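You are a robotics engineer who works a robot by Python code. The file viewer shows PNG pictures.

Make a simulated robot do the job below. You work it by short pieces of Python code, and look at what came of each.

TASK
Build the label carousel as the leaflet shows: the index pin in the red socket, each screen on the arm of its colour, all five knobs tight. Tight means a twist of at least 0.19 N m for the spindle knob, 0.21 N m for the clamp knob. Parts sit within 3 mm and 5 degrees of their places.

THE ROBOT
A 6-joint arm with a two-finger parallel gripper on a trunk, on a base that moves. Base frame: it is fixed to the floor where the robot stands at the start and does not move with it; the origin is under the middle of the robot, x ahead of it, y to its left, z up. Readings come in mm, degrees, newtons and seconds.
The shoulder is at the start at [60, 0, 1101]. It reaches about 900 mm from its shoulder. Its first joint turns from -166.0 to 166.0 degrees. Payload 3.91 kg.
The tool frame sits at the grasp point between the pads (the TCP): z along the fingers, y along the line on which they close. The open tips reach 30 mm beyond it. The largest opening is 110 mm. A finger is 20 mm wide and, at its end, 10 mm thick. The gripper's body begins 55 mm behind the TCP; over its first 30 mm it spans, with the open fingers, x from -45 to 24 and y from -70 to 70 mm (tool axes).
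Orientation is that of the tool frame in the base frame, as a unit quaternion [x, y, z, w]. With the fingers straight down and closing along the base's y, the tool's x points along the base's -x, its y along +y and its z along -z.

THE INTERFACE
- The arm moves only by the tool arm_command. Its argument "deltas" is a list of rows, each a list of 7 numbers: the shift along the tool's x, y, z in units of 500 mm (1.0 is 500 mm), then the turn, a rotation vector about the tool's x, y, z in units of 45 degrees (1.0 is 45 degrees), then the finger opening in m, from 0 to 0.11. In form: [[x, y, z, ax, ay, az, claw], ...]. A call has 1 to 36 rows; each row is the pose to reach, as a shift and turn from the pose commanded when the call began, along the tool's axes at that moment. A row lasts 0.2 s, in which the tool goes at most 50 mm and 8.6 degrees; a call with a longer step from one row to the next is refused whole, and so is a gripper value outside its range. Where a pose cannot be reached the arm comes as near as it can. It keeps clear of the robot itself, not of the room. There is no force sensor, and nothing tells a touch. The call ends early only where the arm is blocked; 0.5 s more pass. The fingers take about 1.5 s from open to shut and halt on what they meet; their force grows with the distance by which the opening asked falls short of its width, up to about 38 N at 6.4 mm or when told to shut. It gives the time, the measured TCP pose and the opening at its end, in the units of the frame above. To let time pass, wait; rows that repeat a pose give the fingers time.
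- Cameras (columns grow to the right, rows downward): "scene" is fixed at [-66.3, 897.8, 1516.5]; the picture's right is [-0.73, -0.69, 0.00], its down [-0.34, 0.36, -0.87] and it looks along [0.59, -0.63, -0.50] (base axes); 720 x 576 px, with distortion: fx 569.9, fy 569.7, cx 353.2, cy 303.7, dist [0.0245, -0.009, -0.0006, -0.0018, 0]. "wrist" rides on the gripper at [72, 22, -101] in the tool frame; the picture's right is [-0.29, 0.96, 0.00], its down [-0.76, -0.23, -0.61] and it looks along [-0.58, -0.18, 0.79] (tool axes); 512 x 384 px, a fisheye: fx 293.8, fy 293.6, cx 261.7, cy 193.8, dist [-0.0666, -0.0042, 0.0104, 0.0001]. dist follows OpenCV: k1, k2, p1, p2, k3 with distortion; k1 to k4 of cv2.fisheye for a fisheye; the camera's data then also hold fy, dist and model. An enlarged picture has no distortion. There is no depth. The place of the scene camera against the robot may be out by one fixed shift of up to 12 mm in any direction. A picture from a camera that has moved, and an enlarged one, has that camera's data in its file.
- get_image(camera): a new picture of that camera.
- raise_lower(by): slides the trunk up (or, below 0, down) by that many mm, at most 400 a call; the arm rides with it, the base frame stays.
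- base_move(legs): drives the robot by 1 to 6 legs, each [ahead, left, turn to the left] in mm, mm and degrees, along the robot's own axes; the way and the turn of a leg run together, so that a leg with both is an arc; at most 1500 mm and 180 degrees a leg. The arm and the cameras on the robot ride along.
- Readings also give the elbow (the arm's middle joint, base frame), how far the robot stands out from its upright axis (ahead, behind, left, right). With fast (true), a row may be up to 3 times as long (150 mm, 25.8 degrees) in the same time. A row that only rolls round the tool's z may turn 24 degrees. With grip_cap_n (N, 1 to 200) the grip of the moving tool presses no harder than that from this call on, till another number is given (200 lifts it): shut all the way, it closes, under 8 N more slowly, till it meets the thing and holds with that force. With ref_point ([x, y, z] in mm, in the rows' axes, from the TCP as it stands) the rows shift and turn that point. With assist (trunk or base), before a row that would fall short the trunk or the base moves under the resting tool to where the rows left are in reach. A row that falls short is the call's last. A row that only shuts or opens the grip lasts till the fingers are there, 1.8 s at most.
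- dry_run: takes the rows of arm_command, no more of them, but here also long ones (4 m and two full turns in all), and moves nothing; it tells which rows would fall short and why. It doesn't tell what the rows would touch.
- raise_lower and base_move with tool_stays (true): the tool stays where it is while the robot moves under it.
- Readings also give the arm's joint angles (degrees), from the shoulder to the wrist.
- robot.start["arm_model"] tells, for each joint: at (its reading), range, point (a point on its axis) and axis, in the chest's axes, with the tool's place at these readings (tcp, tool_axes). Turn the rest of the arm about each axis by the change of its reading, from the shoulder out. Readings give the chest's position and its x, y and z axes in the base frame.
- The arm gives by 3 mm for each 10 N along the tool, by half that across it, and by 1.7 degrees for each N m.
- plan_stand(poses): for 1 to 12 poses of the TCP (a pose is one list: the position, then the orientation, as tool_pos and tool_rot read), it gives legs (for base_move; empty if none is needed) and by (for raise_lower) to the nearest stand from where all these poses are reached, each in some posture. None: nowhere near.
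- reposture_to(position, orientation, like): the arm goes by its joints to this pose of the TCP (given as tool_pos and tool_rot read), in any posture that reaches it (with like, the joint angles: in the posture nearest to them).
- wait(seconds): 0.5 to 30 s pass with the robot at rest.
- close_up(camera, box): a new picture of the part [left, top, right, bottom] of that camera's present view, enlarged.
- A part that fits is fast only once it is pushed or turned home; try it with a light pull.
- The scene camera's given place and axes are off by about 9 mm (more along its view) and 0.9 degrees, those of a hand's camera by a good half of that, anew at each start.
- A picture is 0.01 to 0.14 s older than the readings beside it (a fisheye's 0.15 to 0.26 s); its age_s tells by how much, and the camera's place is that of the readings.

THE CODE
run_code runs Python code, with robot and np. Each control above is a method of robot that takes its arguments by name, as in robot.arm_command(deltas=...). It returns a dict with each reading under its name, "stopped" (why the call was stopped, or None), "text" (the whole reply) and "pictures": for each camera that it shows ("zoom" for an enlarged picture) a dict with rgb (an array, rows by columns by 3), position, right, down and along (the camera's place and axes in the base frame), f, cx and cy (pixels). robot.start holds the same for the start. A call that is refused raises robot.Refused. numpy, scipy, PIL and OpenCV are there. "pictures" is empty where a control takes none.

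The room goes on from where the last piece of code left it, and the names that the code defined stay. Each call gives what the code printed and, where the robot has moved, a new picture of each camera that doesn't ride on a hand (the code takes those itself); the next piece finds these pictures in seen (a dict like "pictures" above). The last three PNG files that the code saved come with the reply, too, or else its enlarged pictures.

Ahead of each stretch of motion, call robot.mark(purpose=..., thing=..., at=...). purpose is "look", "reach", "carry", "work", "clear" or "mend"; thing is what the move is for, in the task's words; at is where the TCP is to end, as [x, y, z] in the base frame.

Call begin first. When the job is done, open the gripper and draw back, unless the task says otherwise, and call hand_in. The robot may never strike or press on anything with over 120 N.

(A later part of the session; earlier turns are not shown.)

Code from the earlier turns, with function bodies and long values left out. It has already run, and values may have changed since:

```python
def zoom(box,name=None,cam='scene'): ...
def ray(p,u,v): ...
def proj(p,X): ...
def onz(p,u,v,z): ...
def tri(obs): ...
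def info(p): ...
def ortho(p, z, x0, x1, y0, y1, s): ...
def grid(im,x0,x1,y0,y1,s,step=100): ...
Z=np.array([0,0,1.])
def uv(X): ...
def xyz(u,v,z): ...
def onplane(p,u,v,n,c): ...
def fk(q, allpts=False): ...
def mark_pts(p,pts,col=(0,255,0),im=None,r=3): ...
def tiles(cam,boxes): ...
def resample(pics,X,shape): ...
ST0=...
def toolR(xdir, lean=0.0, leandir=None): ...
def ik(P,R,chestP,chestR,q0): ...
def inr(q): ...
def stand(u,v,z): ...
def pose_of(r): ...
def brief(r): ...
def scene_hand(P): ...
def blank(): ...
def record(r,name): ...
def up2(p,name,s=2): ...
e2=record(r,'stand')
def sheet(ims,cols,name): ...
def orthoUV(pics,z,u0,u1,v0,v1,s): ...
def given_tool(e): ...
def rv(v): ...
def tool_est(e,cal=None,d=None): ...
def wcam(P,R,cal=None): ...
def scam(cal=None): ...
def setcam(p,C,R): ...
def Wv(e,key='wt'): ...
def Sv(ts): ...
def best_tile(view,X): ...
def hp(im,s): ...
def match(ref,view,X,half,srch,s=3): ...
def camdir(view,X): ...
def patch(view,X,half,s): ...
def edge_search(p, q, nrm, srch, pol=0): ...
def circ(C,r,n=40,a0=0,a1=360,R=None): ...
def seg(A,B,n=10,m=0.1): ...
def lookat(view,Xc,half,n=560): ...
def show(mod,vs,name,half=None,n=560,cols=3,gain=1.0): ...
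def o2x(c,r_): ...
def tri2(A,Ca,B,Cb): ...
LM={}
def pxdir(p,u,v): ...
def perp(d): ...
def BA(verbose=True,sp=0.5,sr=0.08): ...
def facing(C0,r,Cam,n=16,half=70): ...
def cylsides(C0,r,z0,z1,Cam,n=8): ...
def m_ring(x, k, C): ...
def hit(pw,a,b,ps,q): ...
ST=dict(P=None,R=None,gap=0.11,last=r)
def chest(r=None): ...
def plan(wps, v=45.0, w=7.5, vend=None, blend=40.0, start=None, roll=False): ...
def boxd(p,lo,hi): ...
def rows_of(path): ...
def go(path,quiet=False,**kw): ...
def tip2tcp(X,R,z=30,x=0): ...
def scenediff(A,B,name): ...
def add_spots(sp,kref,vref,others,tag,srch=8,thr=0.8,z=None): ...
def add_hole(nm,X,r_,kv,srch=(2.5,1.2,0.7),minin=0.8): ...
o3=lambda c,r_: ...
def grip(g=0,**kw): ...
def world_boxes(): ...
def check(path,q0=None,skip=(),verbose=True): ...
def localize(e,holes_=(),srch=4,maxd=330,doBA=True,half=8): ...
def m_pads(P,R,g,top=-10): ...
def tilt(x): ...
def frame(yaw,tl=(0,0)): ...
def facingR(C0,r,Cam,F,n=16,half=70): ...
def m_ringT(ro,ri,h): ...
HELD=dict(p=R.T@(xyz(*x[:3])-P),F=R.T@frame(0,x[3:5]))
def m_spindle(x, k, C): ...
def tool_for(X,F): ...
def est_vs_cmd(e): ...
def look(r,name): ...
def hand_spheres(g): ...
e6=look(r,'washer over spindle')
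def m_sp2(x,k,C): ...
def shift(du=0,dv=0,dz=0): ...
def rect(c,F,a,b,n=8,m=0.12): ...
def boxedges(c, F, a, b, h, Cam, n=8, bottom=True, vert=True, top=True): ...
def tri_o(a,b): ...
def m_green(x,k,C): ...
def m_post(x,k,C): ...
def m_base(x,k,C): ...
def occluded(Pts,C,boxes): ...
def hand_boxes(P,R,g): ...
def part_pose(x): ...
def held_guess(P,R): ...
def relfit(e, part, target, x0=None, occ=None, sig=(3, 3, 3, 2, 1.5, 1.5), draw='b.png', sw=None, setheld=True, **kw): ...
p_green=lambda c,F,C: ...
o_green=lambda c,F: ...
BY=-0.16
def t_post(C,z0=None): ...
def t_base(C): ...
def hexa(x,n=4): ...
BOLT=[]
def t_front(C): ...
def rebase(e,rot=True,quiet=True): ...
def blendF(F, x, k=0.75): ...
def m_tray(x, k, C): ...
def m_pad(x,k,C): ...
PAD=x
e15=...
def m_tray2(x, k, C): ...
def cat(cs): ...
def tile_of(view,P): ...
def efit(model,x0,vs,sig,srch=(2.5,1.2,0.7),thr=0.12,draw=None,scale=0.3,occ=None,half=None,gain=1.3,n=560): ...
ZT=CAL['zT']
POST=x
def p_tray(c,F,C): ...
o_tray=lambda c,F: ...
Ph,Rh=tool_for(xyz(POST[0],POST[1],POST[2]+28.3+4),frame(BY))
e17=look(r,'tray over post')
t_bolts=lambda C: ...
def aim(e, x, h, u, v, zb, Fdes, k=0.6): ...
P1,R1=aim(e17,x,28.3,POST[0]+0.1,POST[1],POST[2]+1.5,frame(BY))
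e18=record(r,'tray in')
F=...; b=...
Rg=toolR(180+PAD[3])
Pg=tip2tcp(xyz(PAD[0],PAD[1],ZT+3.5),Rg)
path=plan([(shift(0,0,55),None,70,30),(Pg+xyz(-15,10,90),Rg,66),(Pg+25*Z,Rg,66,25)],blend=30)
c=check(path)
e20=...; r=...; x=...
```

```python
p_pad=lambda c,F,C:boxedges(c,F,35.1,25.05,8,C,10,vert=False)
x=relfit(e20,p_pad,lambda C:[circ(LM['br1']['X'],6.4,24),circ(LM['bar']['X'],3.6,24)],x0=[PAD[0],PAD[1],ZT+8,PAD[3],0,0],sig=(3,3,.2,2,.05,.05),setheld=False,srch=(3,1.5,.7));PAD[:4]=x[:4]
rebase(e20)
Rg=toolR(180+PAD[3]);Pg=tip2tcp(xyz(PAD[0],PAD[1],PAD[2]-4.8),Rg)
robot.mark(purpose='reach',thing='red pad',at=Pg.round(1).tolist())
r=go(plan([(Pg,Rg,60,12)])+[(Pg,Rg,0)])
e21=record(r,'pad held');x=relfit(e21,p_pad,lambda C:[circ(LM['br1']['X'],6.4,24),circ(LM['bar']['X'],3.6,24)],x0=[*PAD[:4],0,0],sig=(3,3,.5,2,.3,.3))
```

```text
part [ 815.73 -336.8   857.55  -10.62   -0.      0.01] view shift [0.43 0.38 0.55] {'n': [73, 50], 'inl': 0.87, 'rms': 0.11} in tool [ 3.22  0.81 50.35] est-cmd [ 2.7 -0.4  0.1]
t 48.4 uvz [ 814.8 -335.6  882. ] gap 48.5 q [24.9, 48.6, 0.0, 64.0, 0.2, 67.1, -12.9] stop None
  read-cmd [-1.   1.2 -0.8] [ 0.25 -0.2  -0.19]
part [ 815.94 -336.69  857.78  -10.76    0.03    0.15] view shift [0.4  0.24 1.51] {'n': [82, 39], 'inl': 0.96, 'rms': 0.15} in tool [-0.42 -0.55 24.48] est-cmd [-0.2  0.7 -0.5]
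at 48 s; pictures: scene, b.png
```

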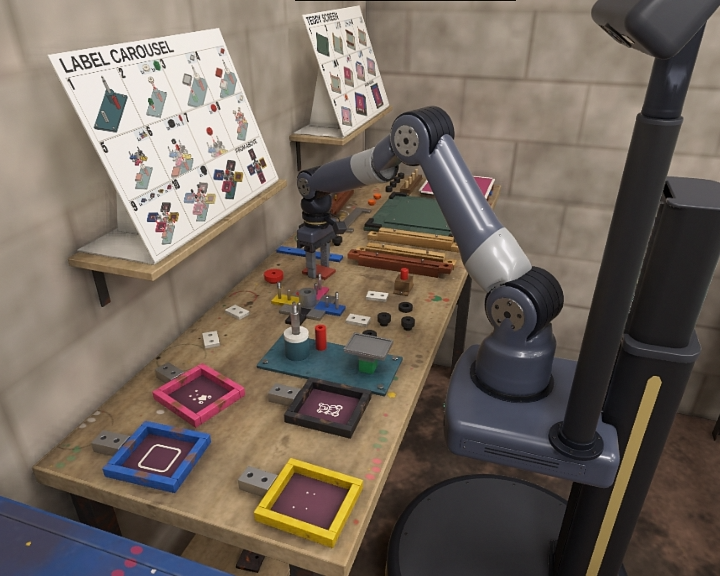

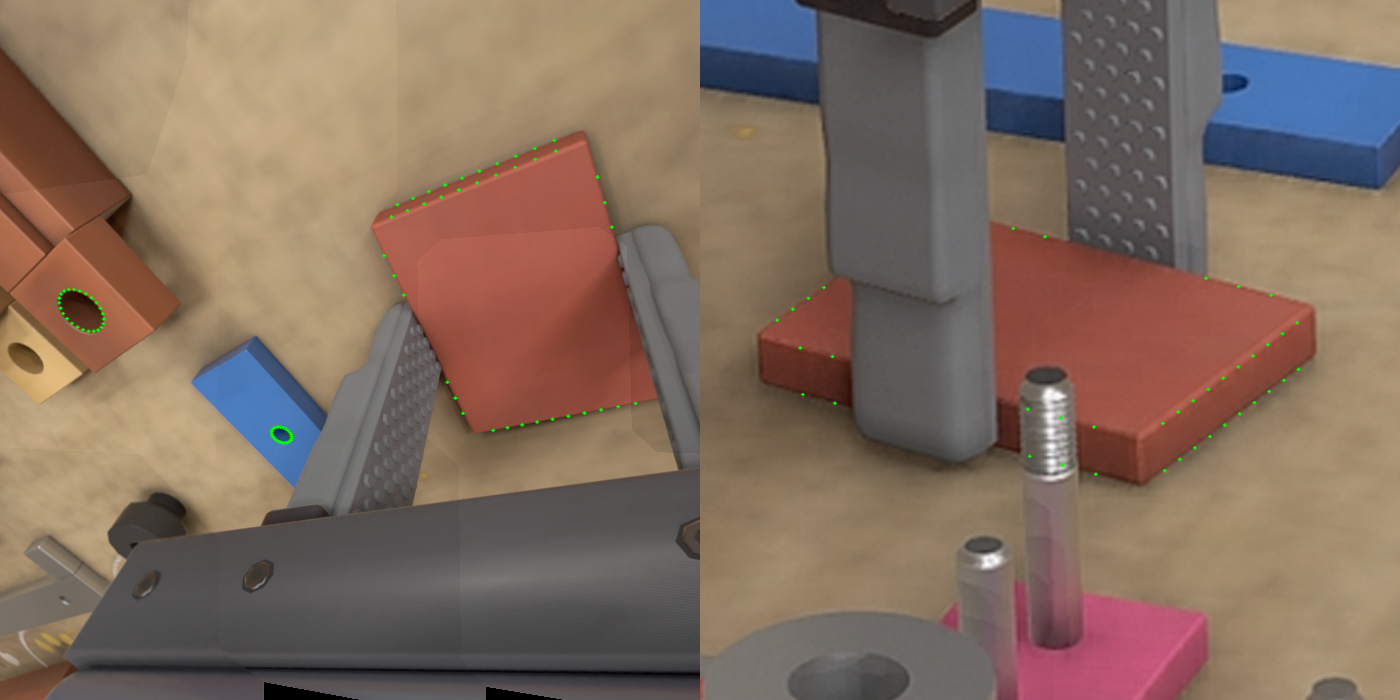

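```python
TRAY2=np.array([567.5,15.8,913.8,-0.4,0,0])
Ph,Rh=tool_for(xyz(TRAY2[0],TRAY2[1],TRAY2[2]+8+5),frame(TRAY2[3]))
path=plan([(shift(-10,0,90),None,None,30),(Ph+20*Z,Rh,None),(Ph,Rh,None,10)],blend=30);c=check(path)
print([uv(p[0]+p[1]@HELD['p']-8*Z).tolist() for p in path])
if c['bad']==0 and c['min']>10:
    robot.mark(purpose='carry',thing='red pad',at=(Ph-8*Z).round(1).tolist())
    r=go(path);e22=look(r,'pad over tray')
    o_pad=lambda c,F:[(c-4*F[:,2],F,(34.6,24.6,3.6))]+o_tray(*part_pose(TRAY2))
    x=relfit(e22,p_pad,lambda C:t_bolts(C),occ=o_pad,sig=(3,3,3,1,.5,.5));c,F=part_pose(x);print('bottom',uv(c-8*F[:,2]))
    P,R=tool_est(e22)
    xt,o=efit(lambda x,k,C:p_tray(*part_pose(x),C),TRAY2,[Wv(e22),Sv(e22['sh'])],[1,1,1,1,.3,.3],occ=o_pad(c,F)+hand_boxes(P,R,e22['gap']),srch=(1.2,.6),draw='c.png');print('tray',xt.round(2),o)
```

```text
16 rows; bad 0 q end [-26.   6. 113.  -0.  61.  27.] j5 min 61.0 j6 -13.0 27.0 dq [8. 5. 8. 0. 4. 7.] {'shelf': (34.2, 'body', 4), 'leaflet': (47.8, 'wrist', 4)}
[[814.9, -337.4, 860.2], [811.9, -337.4, 887.5], [808.6, -337.4, 917.3], [798.7, -326.2, 938.1], [775.1, -291.6, 940.1], [749.9, -254.3, 939.9], [724.8, -217.1, 939.8], [699.6, -179.8, 939.6], [674.4, -142.5, 939.5], [649.3, -105.3, 939.3], [624.1, -68.0, 939.1], [598.9, -30.7, 939.0], [575.4, 4.1, 938.2], [567.5, 15.8, 931.3], [567.5, 15.8, 922.1], [567.5, 15.8, 918.8]]
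t 52.3 uvz [566.7  17.5 949.3] gap 48.5 q [-25.9, 6.6, 0.0, 112.9, -0.1, 59.9, 28.1] stop None
  read-cmd [-0.3  1.2 -2. ] [ 0.09 -0.28 -0.3 ]
part [567.08  17.72 925.86  -0.75  -0.1   -0.34] view shift [-0.3   0.25  0.43] {'n': [113, 44], 'inl': 0.97, 'rms': 0.14} in tool [-0.63 -0.54 24.9 ] est-cmd [-0.7  1.9 -0.5]
bottom [567.1  17.7 917.9]
tray [567.19  16.3  913.8   -0.27   0.17   0.04] {'n': [43, 82], 'inl': 0.93, 'rms': 0.1}
at 52 s; pictures: scene, a.png, b.png, c.png
```

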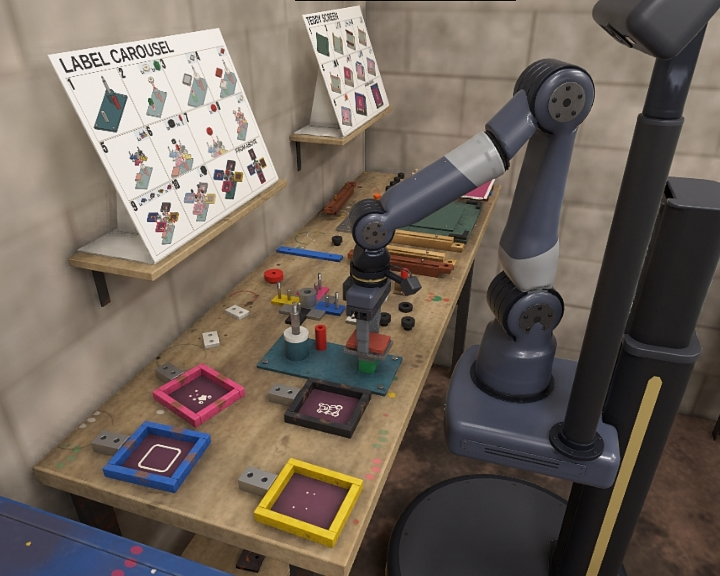

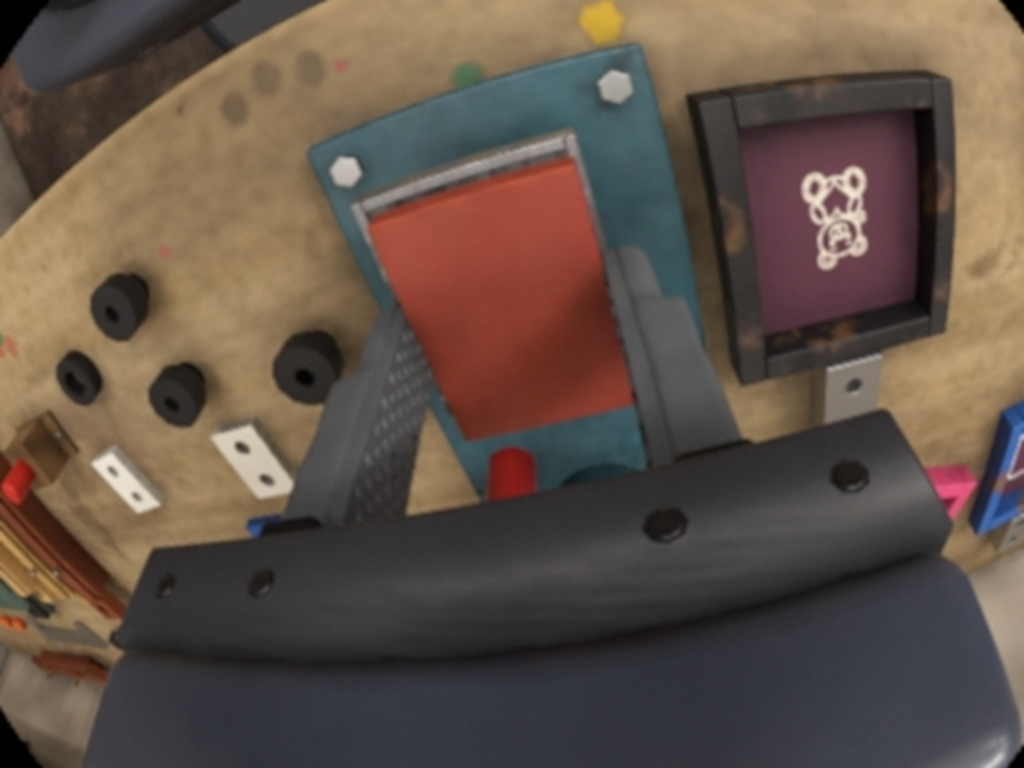

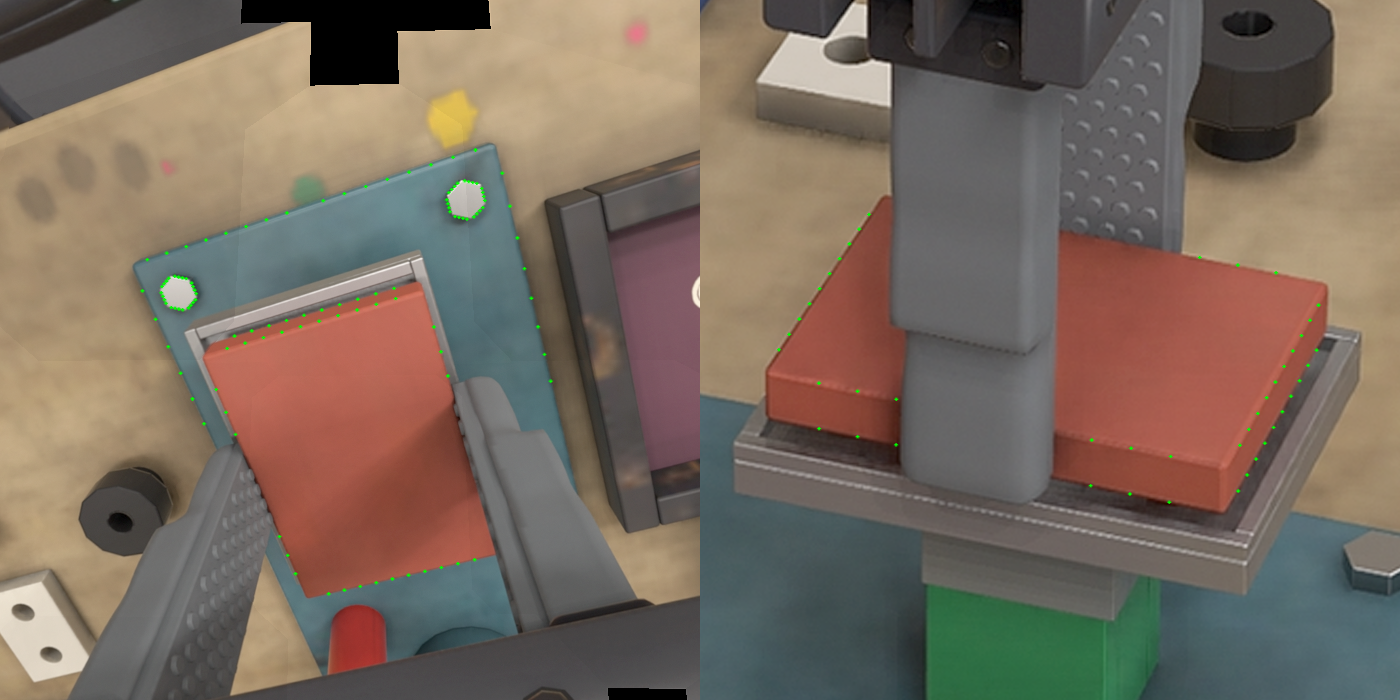

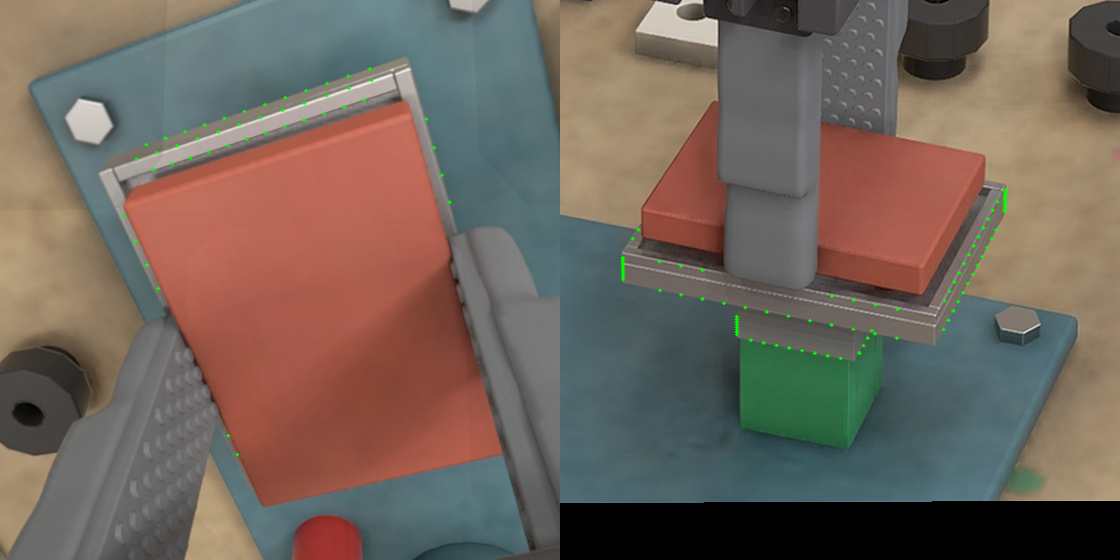

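```python
P1,R1=aim(e22,x,8,xt[0],xt[1],xt[2]+1.2,frame(xt[3]),0.8)
r=go([(P1+0.5*Z,R1,0),(P1-1*Z,R1,0),(P1-3.6*Z,R1,0)]);e23=record(r,'pad in')
x=relfit(e23,p_pad,lambda C:t_bolts(C),occ=o_pad,sig=(3,3,3,1,.5,.5));c,F=part_pose(x);print('bottom',uv(c-8*F[:,2]))
W2=Wv(e2);W6=Wv(e6);SV0=Sv(ST0)
H=uv(LM['hub']['X']);print('hub',H)
for nm,a,b in(('yel out',(758,177),(893,165)),('yel in',(760,246),(851,231)),('pink out',(885,310),(1021,290)),('pink in',(841,329),(934,309)),('blue out',(757,436),(897,414)),('blue in',(758,410),(853,390)),('ring',(822,301),(843,281)),('yel corner',(736,222),(753,206)),('blue corner',(791,497),(815,482))):
    print(nm,uv(tri_o(a,b))-H*[1,1,0])
```

```text
t 53.2 uvz [568.   14.2 944.6] gap 48.5 q [-25.6, 7.0, 0.0, 113.4, -0.3, 59.0, 27.4] stop None
  read-cmd [ 1.6 -2.6  0.3] [ 0.07 -0.47 -0.08]
part [567.88  15.62 921.8   -0.44  -0.43  -0.61] view shift [-1.78  0.57  1.84] {'n': [105, 41], 'inl': 0.97, 'rms': 0.16} in tool [-0.72 -0.53 25.13] est-cmd [ 0.4 -0.6  2.6]
bottom [568.   15.6 913.8]
hub [ 775.8 -175.3  887.1]
yel out [ 72.6   0.1 897.5]
yel in [ 47.4   0.2 882.6]
pink out [ -1.4 -70.7 898.3]
pink in [ -0.2 -47.  882.9]
blue out [-71.3  -0.2 897.7]
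blue in [-47.3   0.8 882.8]
ring [ 37.4 -36.1 856.7]
yel corner [ 85.4  17.7 856.7]
blue corner [-85.7 -17.5 857.1]
at 53 s; pictures: scene, b.png
```

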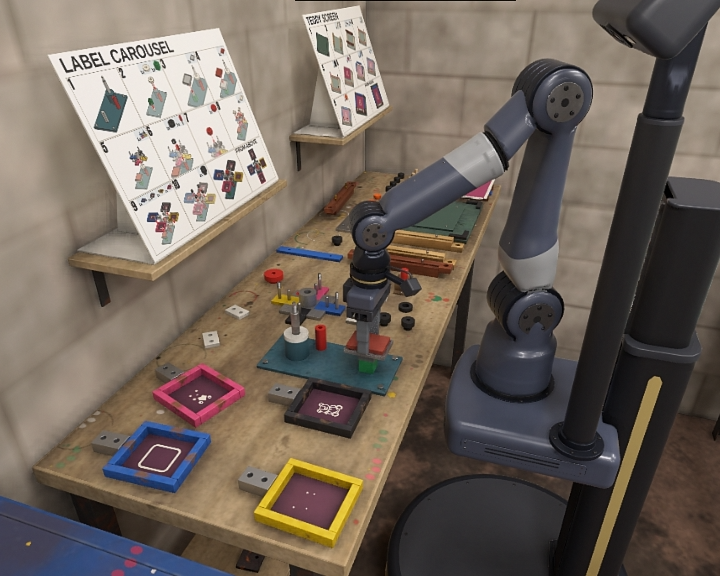

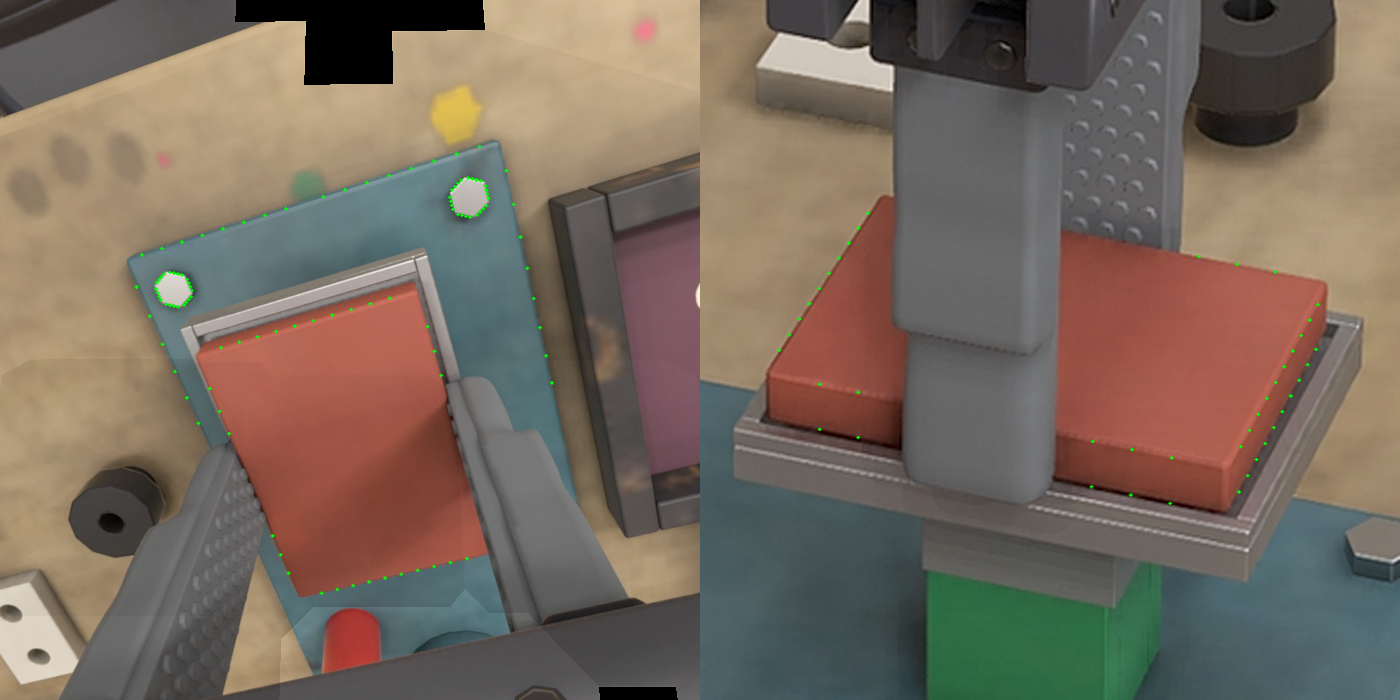

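```python
P,R=tool_est(e23)
xt,o=efit(lambda x,k,C:p_tray(*part_pose(x),C),xt,[Wv(e23),Sv(e23['sh'])],[1,1,1,1,.5,.5],occ=o_pad(c,F)+hand_boxes(P,R,e23['gap']),srch=(1.2,.6),draw='c.png',n=850);print('tray',xt.round(2),o,'pad',x.round(2))
```

```text
tray [567.16  16.14 913.67  -0.23   0.23  -0.04] {'n': [50, 83], 'inl': 0.96, 'rms': 0.13} pad [567.88  15.62 921.8   -0.44  -0.43  -0.61]
at 53 s; pictures: c.png
```

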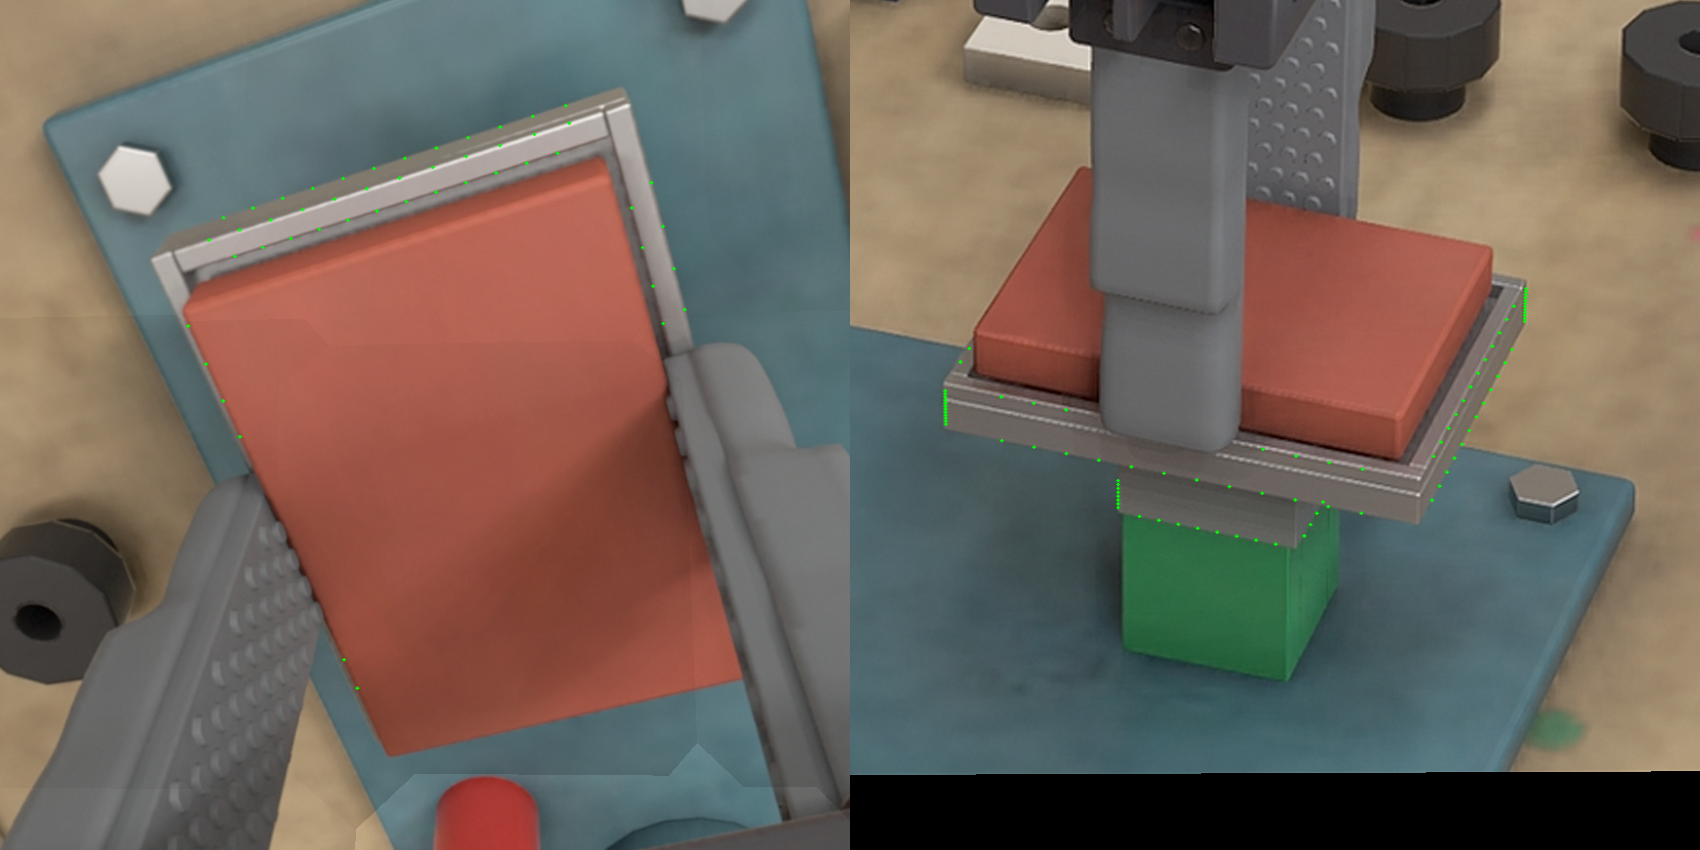

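```python
robot.mark(purpose='work',thing='red pad',at=shift(-0.8,0.6,0).round(1).tolist())
r=go([(shift(-0.4,0.3,2.2),ST['R'],0),(shift(-0.8,0.6,2.2),ST['R'],0),(shift(-0.8,0.6,-0.3),ST['R'],0)]);e24=record(r,'pad in2')
x=relfit(e24,p_pad,lambda C:t_bolts(C),occ=o_pad,sig=(3,3,3,1,.5,.5));c,F=part_pose(x);print('bottom',uv(c-8*F[:,2]))
```

```text
t 54.1 uvz [567.   16.6 945. ] gap 48.5 q [-25.7, 6.9, 0.0, 113.5, -0.3, 59.0, 27.5] stop None
  read-cmd [ 1.3 -0.8  1. ] [ 0.07 -0.47  0.03]
part [567.24  15.99 921.8   -0.32  -0.64  -0.6 ] view shift [ 0.03 -0.05  0.93] {'n': [108, 40], 'inl': 0.91, 'rms': 0.15} in tool [-0.63 -0.48 25.09] est-cmd [ 0.7 -0.9  2.9]
bottom [567.3  15.9 913.8]
at 54 s; pictures: scene, b.png
```

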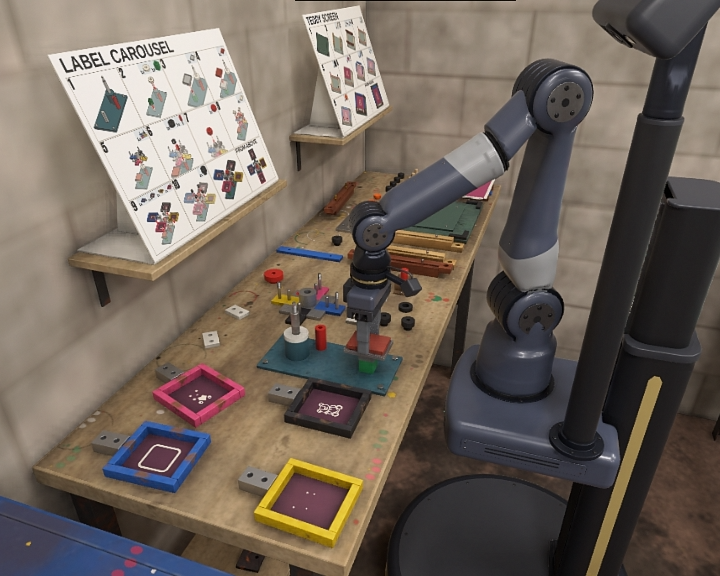

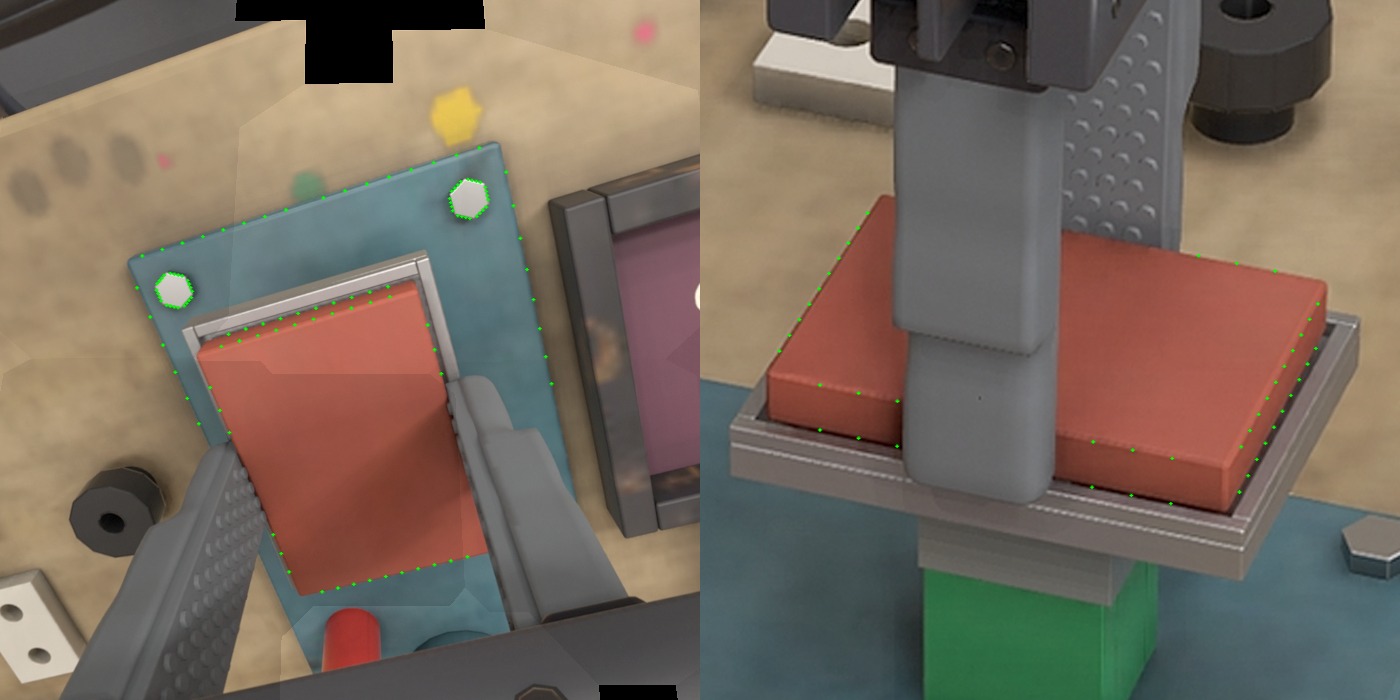

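```python
sv=Sv(e24['sh']);wv=Wv(e24)
ims=[]
for vw,X,h in((sv,xyz(533,41,915),14),(sv,xyz(602,41,915),14),(sv,xyz(567,46,916),18),(wv,xyz(533,-9,915),12),(wv,xyz(533,41,915),12),(wv,xyz(562,41,916),14)):
    p=lookat(vw,X,h,560);ims.append((255*(p['rgb']/255.)**(1/1.4)).astype(np.uint8))
sheet(ims,3,'a.png')
```

```text
at 54 s; pictures: a.png
```

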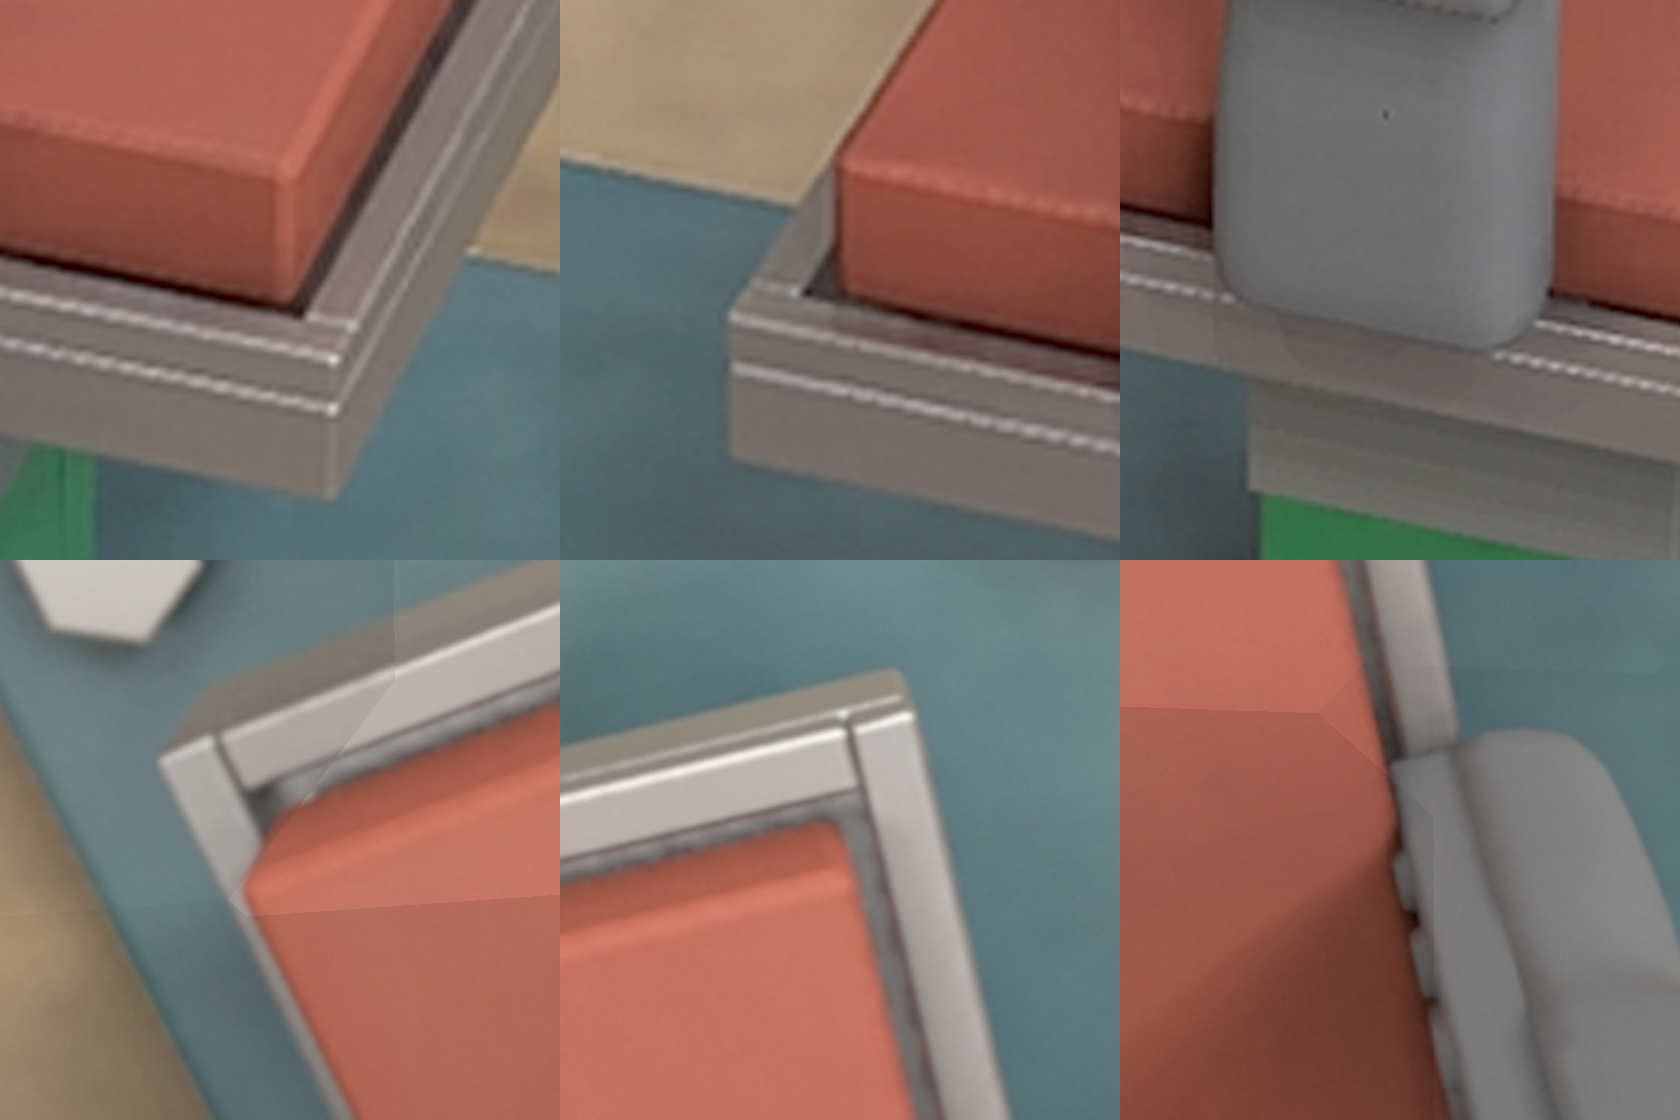

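```python
robot.mark(purpose='clear',thing='red pad',at=shift(0,0.4,2.6).round(1).tolist())
r=go([(shift(0,0.4,2.6),ST['R'],0),(shift(0,0.4,2.6),ST['R'],62)]);e25=record(r,'pad released')
x=relfit(e25,p_pad,lambda C:t_bolts(C),x0=[567.2,16.2,919.5,-0.3,0,0],occ=o_pad,sig=(3,3,3,1,3,3),setheld=False,srch=(3,1.5,.7));c,F=part_pose(x);print('bottom',uv(c-8*F[:,2]))
```

```text
t 54.8 uvz [565.   15.7 944.6] gap 61.9 q [-25.5, 6.8, 0.0, 113.6, 0.2, 58.9, 27.0] stop None
  read-cmd [-0.7 -2.  -2. ] [ 0.23 -0.09  0.04]
part [565.01  16.09 920.65   0.06   0.05  -2.99] view shift [-0.16  0.67  2.46] {'n': [104, 17], 'inl': 0.82, 'rms': 0.15} in tool [ 0.81 -0.76 26.48] est-cmd [-0.1 -1.1  0.5]
bottom [565.4  16.1 912.7]
at 55 s; pictures: scene, b.png
```

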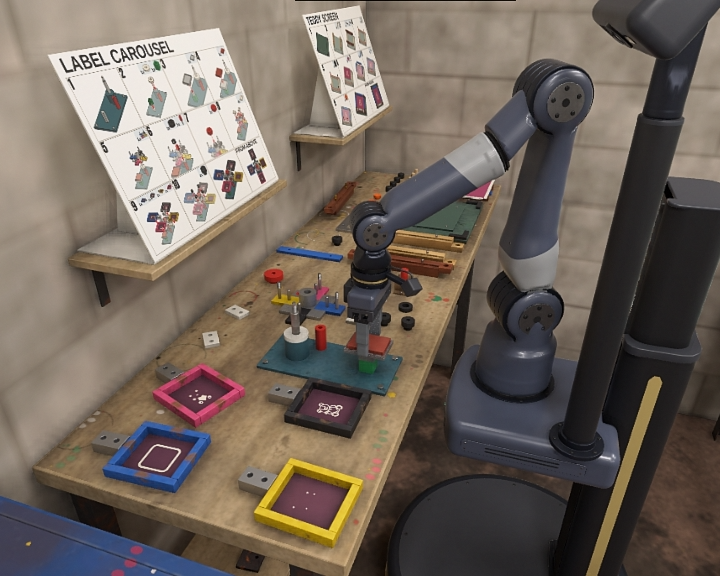

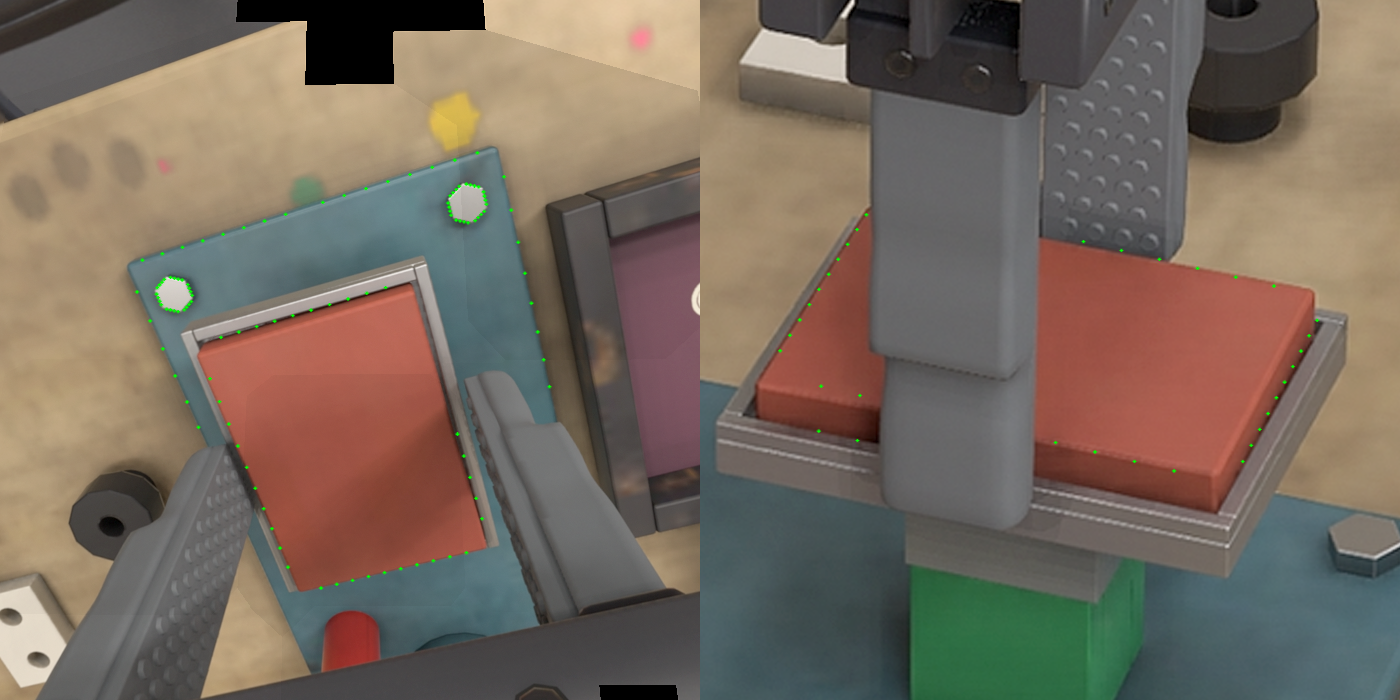

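```python
p_padtop=lambda c,F,C:rect(c,F,34.9,24.85,12)
x=relfit(e25,p_padtop,lambda C:t_bolts(C),x0=[566.8,16.0,918.9,-0.3,0,0],occ=o_pad,sig=(1,1,1.5,1,1,1),setheld=False,srch=(1.2,.7))
```

```text
part [566.85  15.7  919.87  -0.32  -0.58  -0.82] view shift [ 0.02  0.02 -0.06] {'n': [118, 36], 'inl': 0.94, 'rms': 0.13} in tool [-1.   -1.16 27.21] est-cmd [-0.  -1.1  0.5]
at 55 s; pictures: b.png
```

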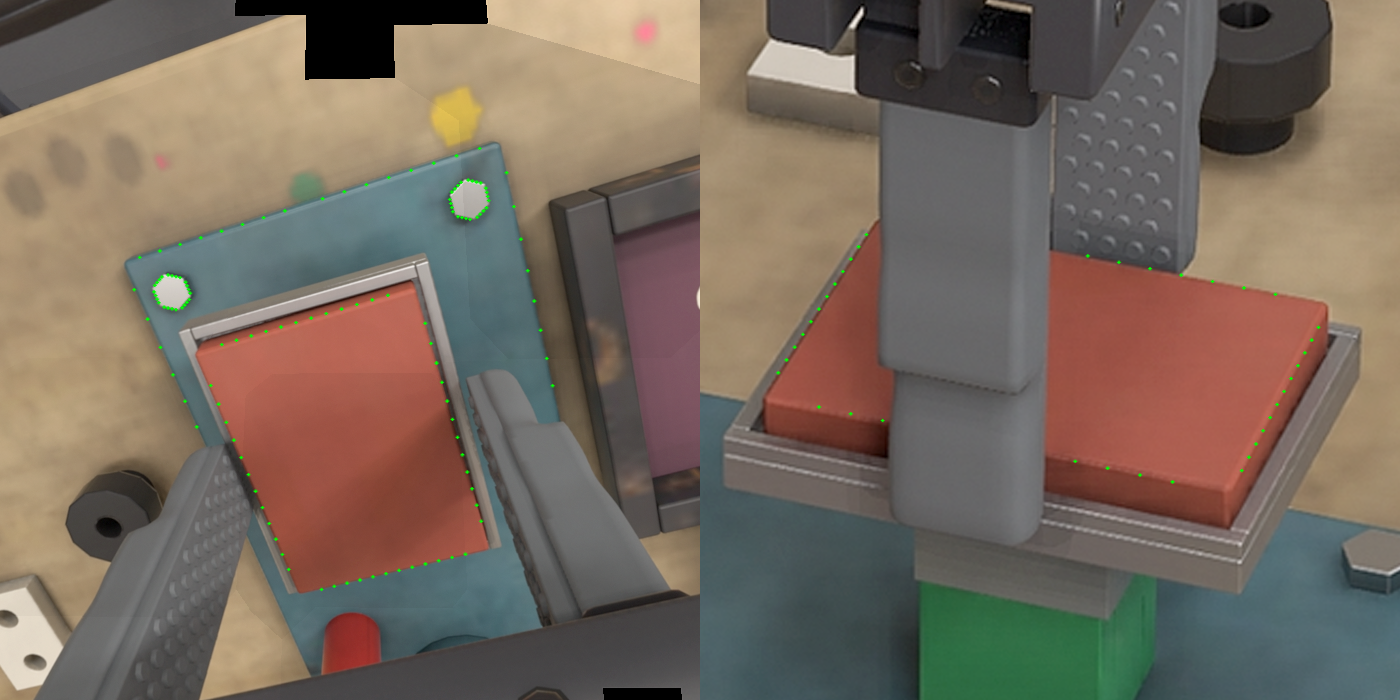

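```python
def poly(c,F,pts,n=5,closed=True,m=0.15):
    k=[c+F@np.r_[p,0][:3] for p in pts];return [seg(k[i],k[(i+1)%len(k)],n,m) for i in range(len(k) if closed else len(k)-1)]
RD=dict(hub=20.,hole=8.4,hh=30.,arm=85.5,aw=18.,sq=50.,ri=47.3,ro=71.5,hi=26.,ho=41.,rt=3.,ring=36.5,rr=9.,rs=4.)
RK=list(RD)
def rot_model(c,F,C,D=None,plate=True,hub=True,arms=range(4),studs=True):
    # c: centre of the plate's top; F's x: the yellow arm
    D=D or RD;z=F[:,2];m=[]
    if hub: m+=[circ(c+D['hh']*z,D['hub'],32,R=F),circ(c+D['hh']*z,D['hole'],20,R=F)]
    for i in arms:
        G=F@rv([0,0,90*i])
        if plate: m+=poly(c,G,[(D['sq'],-D['sq']),(D['sq'],-D['aw']),(D['arm'],-D['aw']),(D['arm'],D['aw']),(D['sq'],D['aw']),(D['sq'],D['sq'])],5,False)
        if studs:
            for r_,h in((D['ri'],D['hi']),(D['ro'],D['ho'])):
                b=c+G[:,0]*r_;m+=[circ(b+h*z,D['rt'],8,R=F)];d=(C-b)@F;d[2]=0;d/=np.linalg.norm(d);t=F@np.cross(Z,d)
                m+=[seg(b+s*D['rs']*t+4*z,b+s*D['rs']*t+23*z,5,0) for s in(-1,1)]
    if plate: m+=[circ(c+F@[D['ring'],-D['ring'],0],D['rr'],16,R=F)]
    return m
def o_rotor(c,F):
    o=[(c+F@[0,0,15],F@rv([0,0,a]),(17.8,7.4,14.7)) for a in(0,45,90,135)]
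    return o
W2=Wv(e2);W6=Wv(e6);SV0=Sv(ST0);W15=Wv(e15)
x0=[775.8,-175.3,857,0.0]+[RD[k] for k in RK]
occ={0:o_rotor(xyz(*x0[:3]),frame(0))+hand_boxes(*tool_est(e2),110),1:o_rotor(xyz(*x0[:3]),frame(0))+[(xyz(716.4,15.4,930),frame(0),(8,8,42))],2:o_rotor(xyz(*x0[:3]),frame(0))}
x,o=efit(lambda x,k,C:rot_model(xyz(*x[:3]),frame(x[3]),C,dict(zip(RK,x[4:]))),x0,[W2,SV0,W6],[3,3,2,2]+[1]*len(RK),srch=(1.5,1,.6),occ=occ,draw='a.png',n=700)
RD=dict(zip(RK,x[4:].round(2)));ROT=x[:4];print(ROT.round(2),{k:float(v) for k,v in RD.items()},o)
```

```text
[ 775.92 -175.36  856.57   -0.21] {'hub': 20.08, 'hole': 8.24, 'hh': 30.47, 'arm': 85.21, 'aw': 18.04, 'sq': 50.1, 'ri': 47.15, 'ro': 71.23, 'hi': 26.22, 'ho': 41.7, 'rt': 3.8, 'ring': 36.32, 'rr': 9.31, 'rs': 3.95} {'n': [233, 224, 243], 'inl': 0.83, 'rms': 0.15}
at 55 s; pictures: none, as the robot has not moved
```

```python
RD.update(ho=41.7,rt=3.0,hi=26.6)
x,o=efit(lambda x,k,C:rot_model(xyz(*x[:3]),frame(x[3]),C,dict(zip(RK,x[4:]))),[*ROT]+[RD[k] for k in RK],[W2,SV0,W6],[3,3,2,2]+[1 if k!='rt' else 0.01 for k in RK],srch=(.8,.5),occ=occ,draw='c.png',n=700)
RD=dict(zip(RK,x[4:].round(2)));ROT=x[:4];print(ROT.round(2),{k:float(v) for k,v in RD.items()},o)
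Rg=toolR(225+ROT[3]);Pg=tip2tcp(xyz(ROT[0],ROT[1],ROT[2]+7),Rg)
path=plan([(shift(0,0,35),None,62,30),(Pg+xyz(-22,12,80),Rg,58),(Pg+xyz(0,0,42),Rg,58,25)],blend=30);c=check(path)
print([uv(p[0]-30*Z).tolist() for p in path]);check(plan([(Pg,None,None)],start=path[-1]),c['q'])
```

```text
[ 775.92 -175.34  856.57   -0.21] {'hub': 20.08, 'hole': 8.24, 'hh': 30.47, 'arm': 85.18, 'aw': 18.04, 'sq': 50.09, 'ri': 47.15, 'ro': 71.16, 'hi': 27.33, 'ho': 42.29, 'rt': 3.0, 'ring': 36.31, 'rr': 9.31, 'rs': 3.96} {'n': [223, 232, 250], 'inl': 0.84, 'rms': 0.14}
11 rows; bad 0 q end [  9.  33.  80.   0.  67. -52.] j5 min 59.0 j6 -52.0 27.0 dq [ 6.  4.  6.  0.  4. 13.] {'shelf': (11.8, 'flange', 10), 'leaflet': (19.7, 'wrist', 10)}
[[565.6, 17.7, 927.9], [572.4, 11.2, 948.7], [599.1, -14.4, 950.2], [628.5, -42.7, 948.9], [657.9, -71.0, 947.7], [687.3, -99.3, 946.4], [716.8, -127.6, 945.2], [744.8, -154.2, 942.5], [762.3, -167.9, 929.1], [772.4, -173.4, 911.7], [775.9, -175.3, 905.6]]
2 rows; bad 0 q end [  9.  37.  83.   0.  61. -52.] j5 min 61.0 j6 -52.0 -52.0 dq [0. 2. 1. 0. 3. 0.] {'shelf': (14.7, 'wrist', 0), 'leaflet': (20.4, 'wrist', 0)}
at 55 s; pictures: none, as the robot has not moved
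```

```python
robot.mark(purpose='reach',thing='rotor',at=Pg.round(1).tolist())
r=go(path);e26=look(r,'rotor hover')
p_rotor=lambda c,F,C:rot_model(c,F,C)
x=relfit(e26,p_rotor,None,x0=[*ROT,0,0],occ=o_rotor,sig=(1,1,.3,1,.05,.05),setheld=False,srch=(3,1.5,.7),draw='c.png')
```

```text
t 58.2 uvz [ 775.7 -176.8  937. ] gap 57.8 q [8.8, 33.3, 0.0, 80.1, 0.1, 66.3, -52.3] stop None
  read-cmd [-0.2 -1.5  1.4] [-0.03 -0.16 -0.06]
part [ 775.78 -175.01  856.91   -0.27    0.      0.02] view shift [ 1.57 -1.32  0.26] {'n': [239, 216], 'inl': 0.9, 'rms': 0.13} in tool [-1.57  3.35 79.07] est-cmd [ 0.9 -3.1  0.4]
at 58 s; pictures: scene, a.png, b.png, c.png
```

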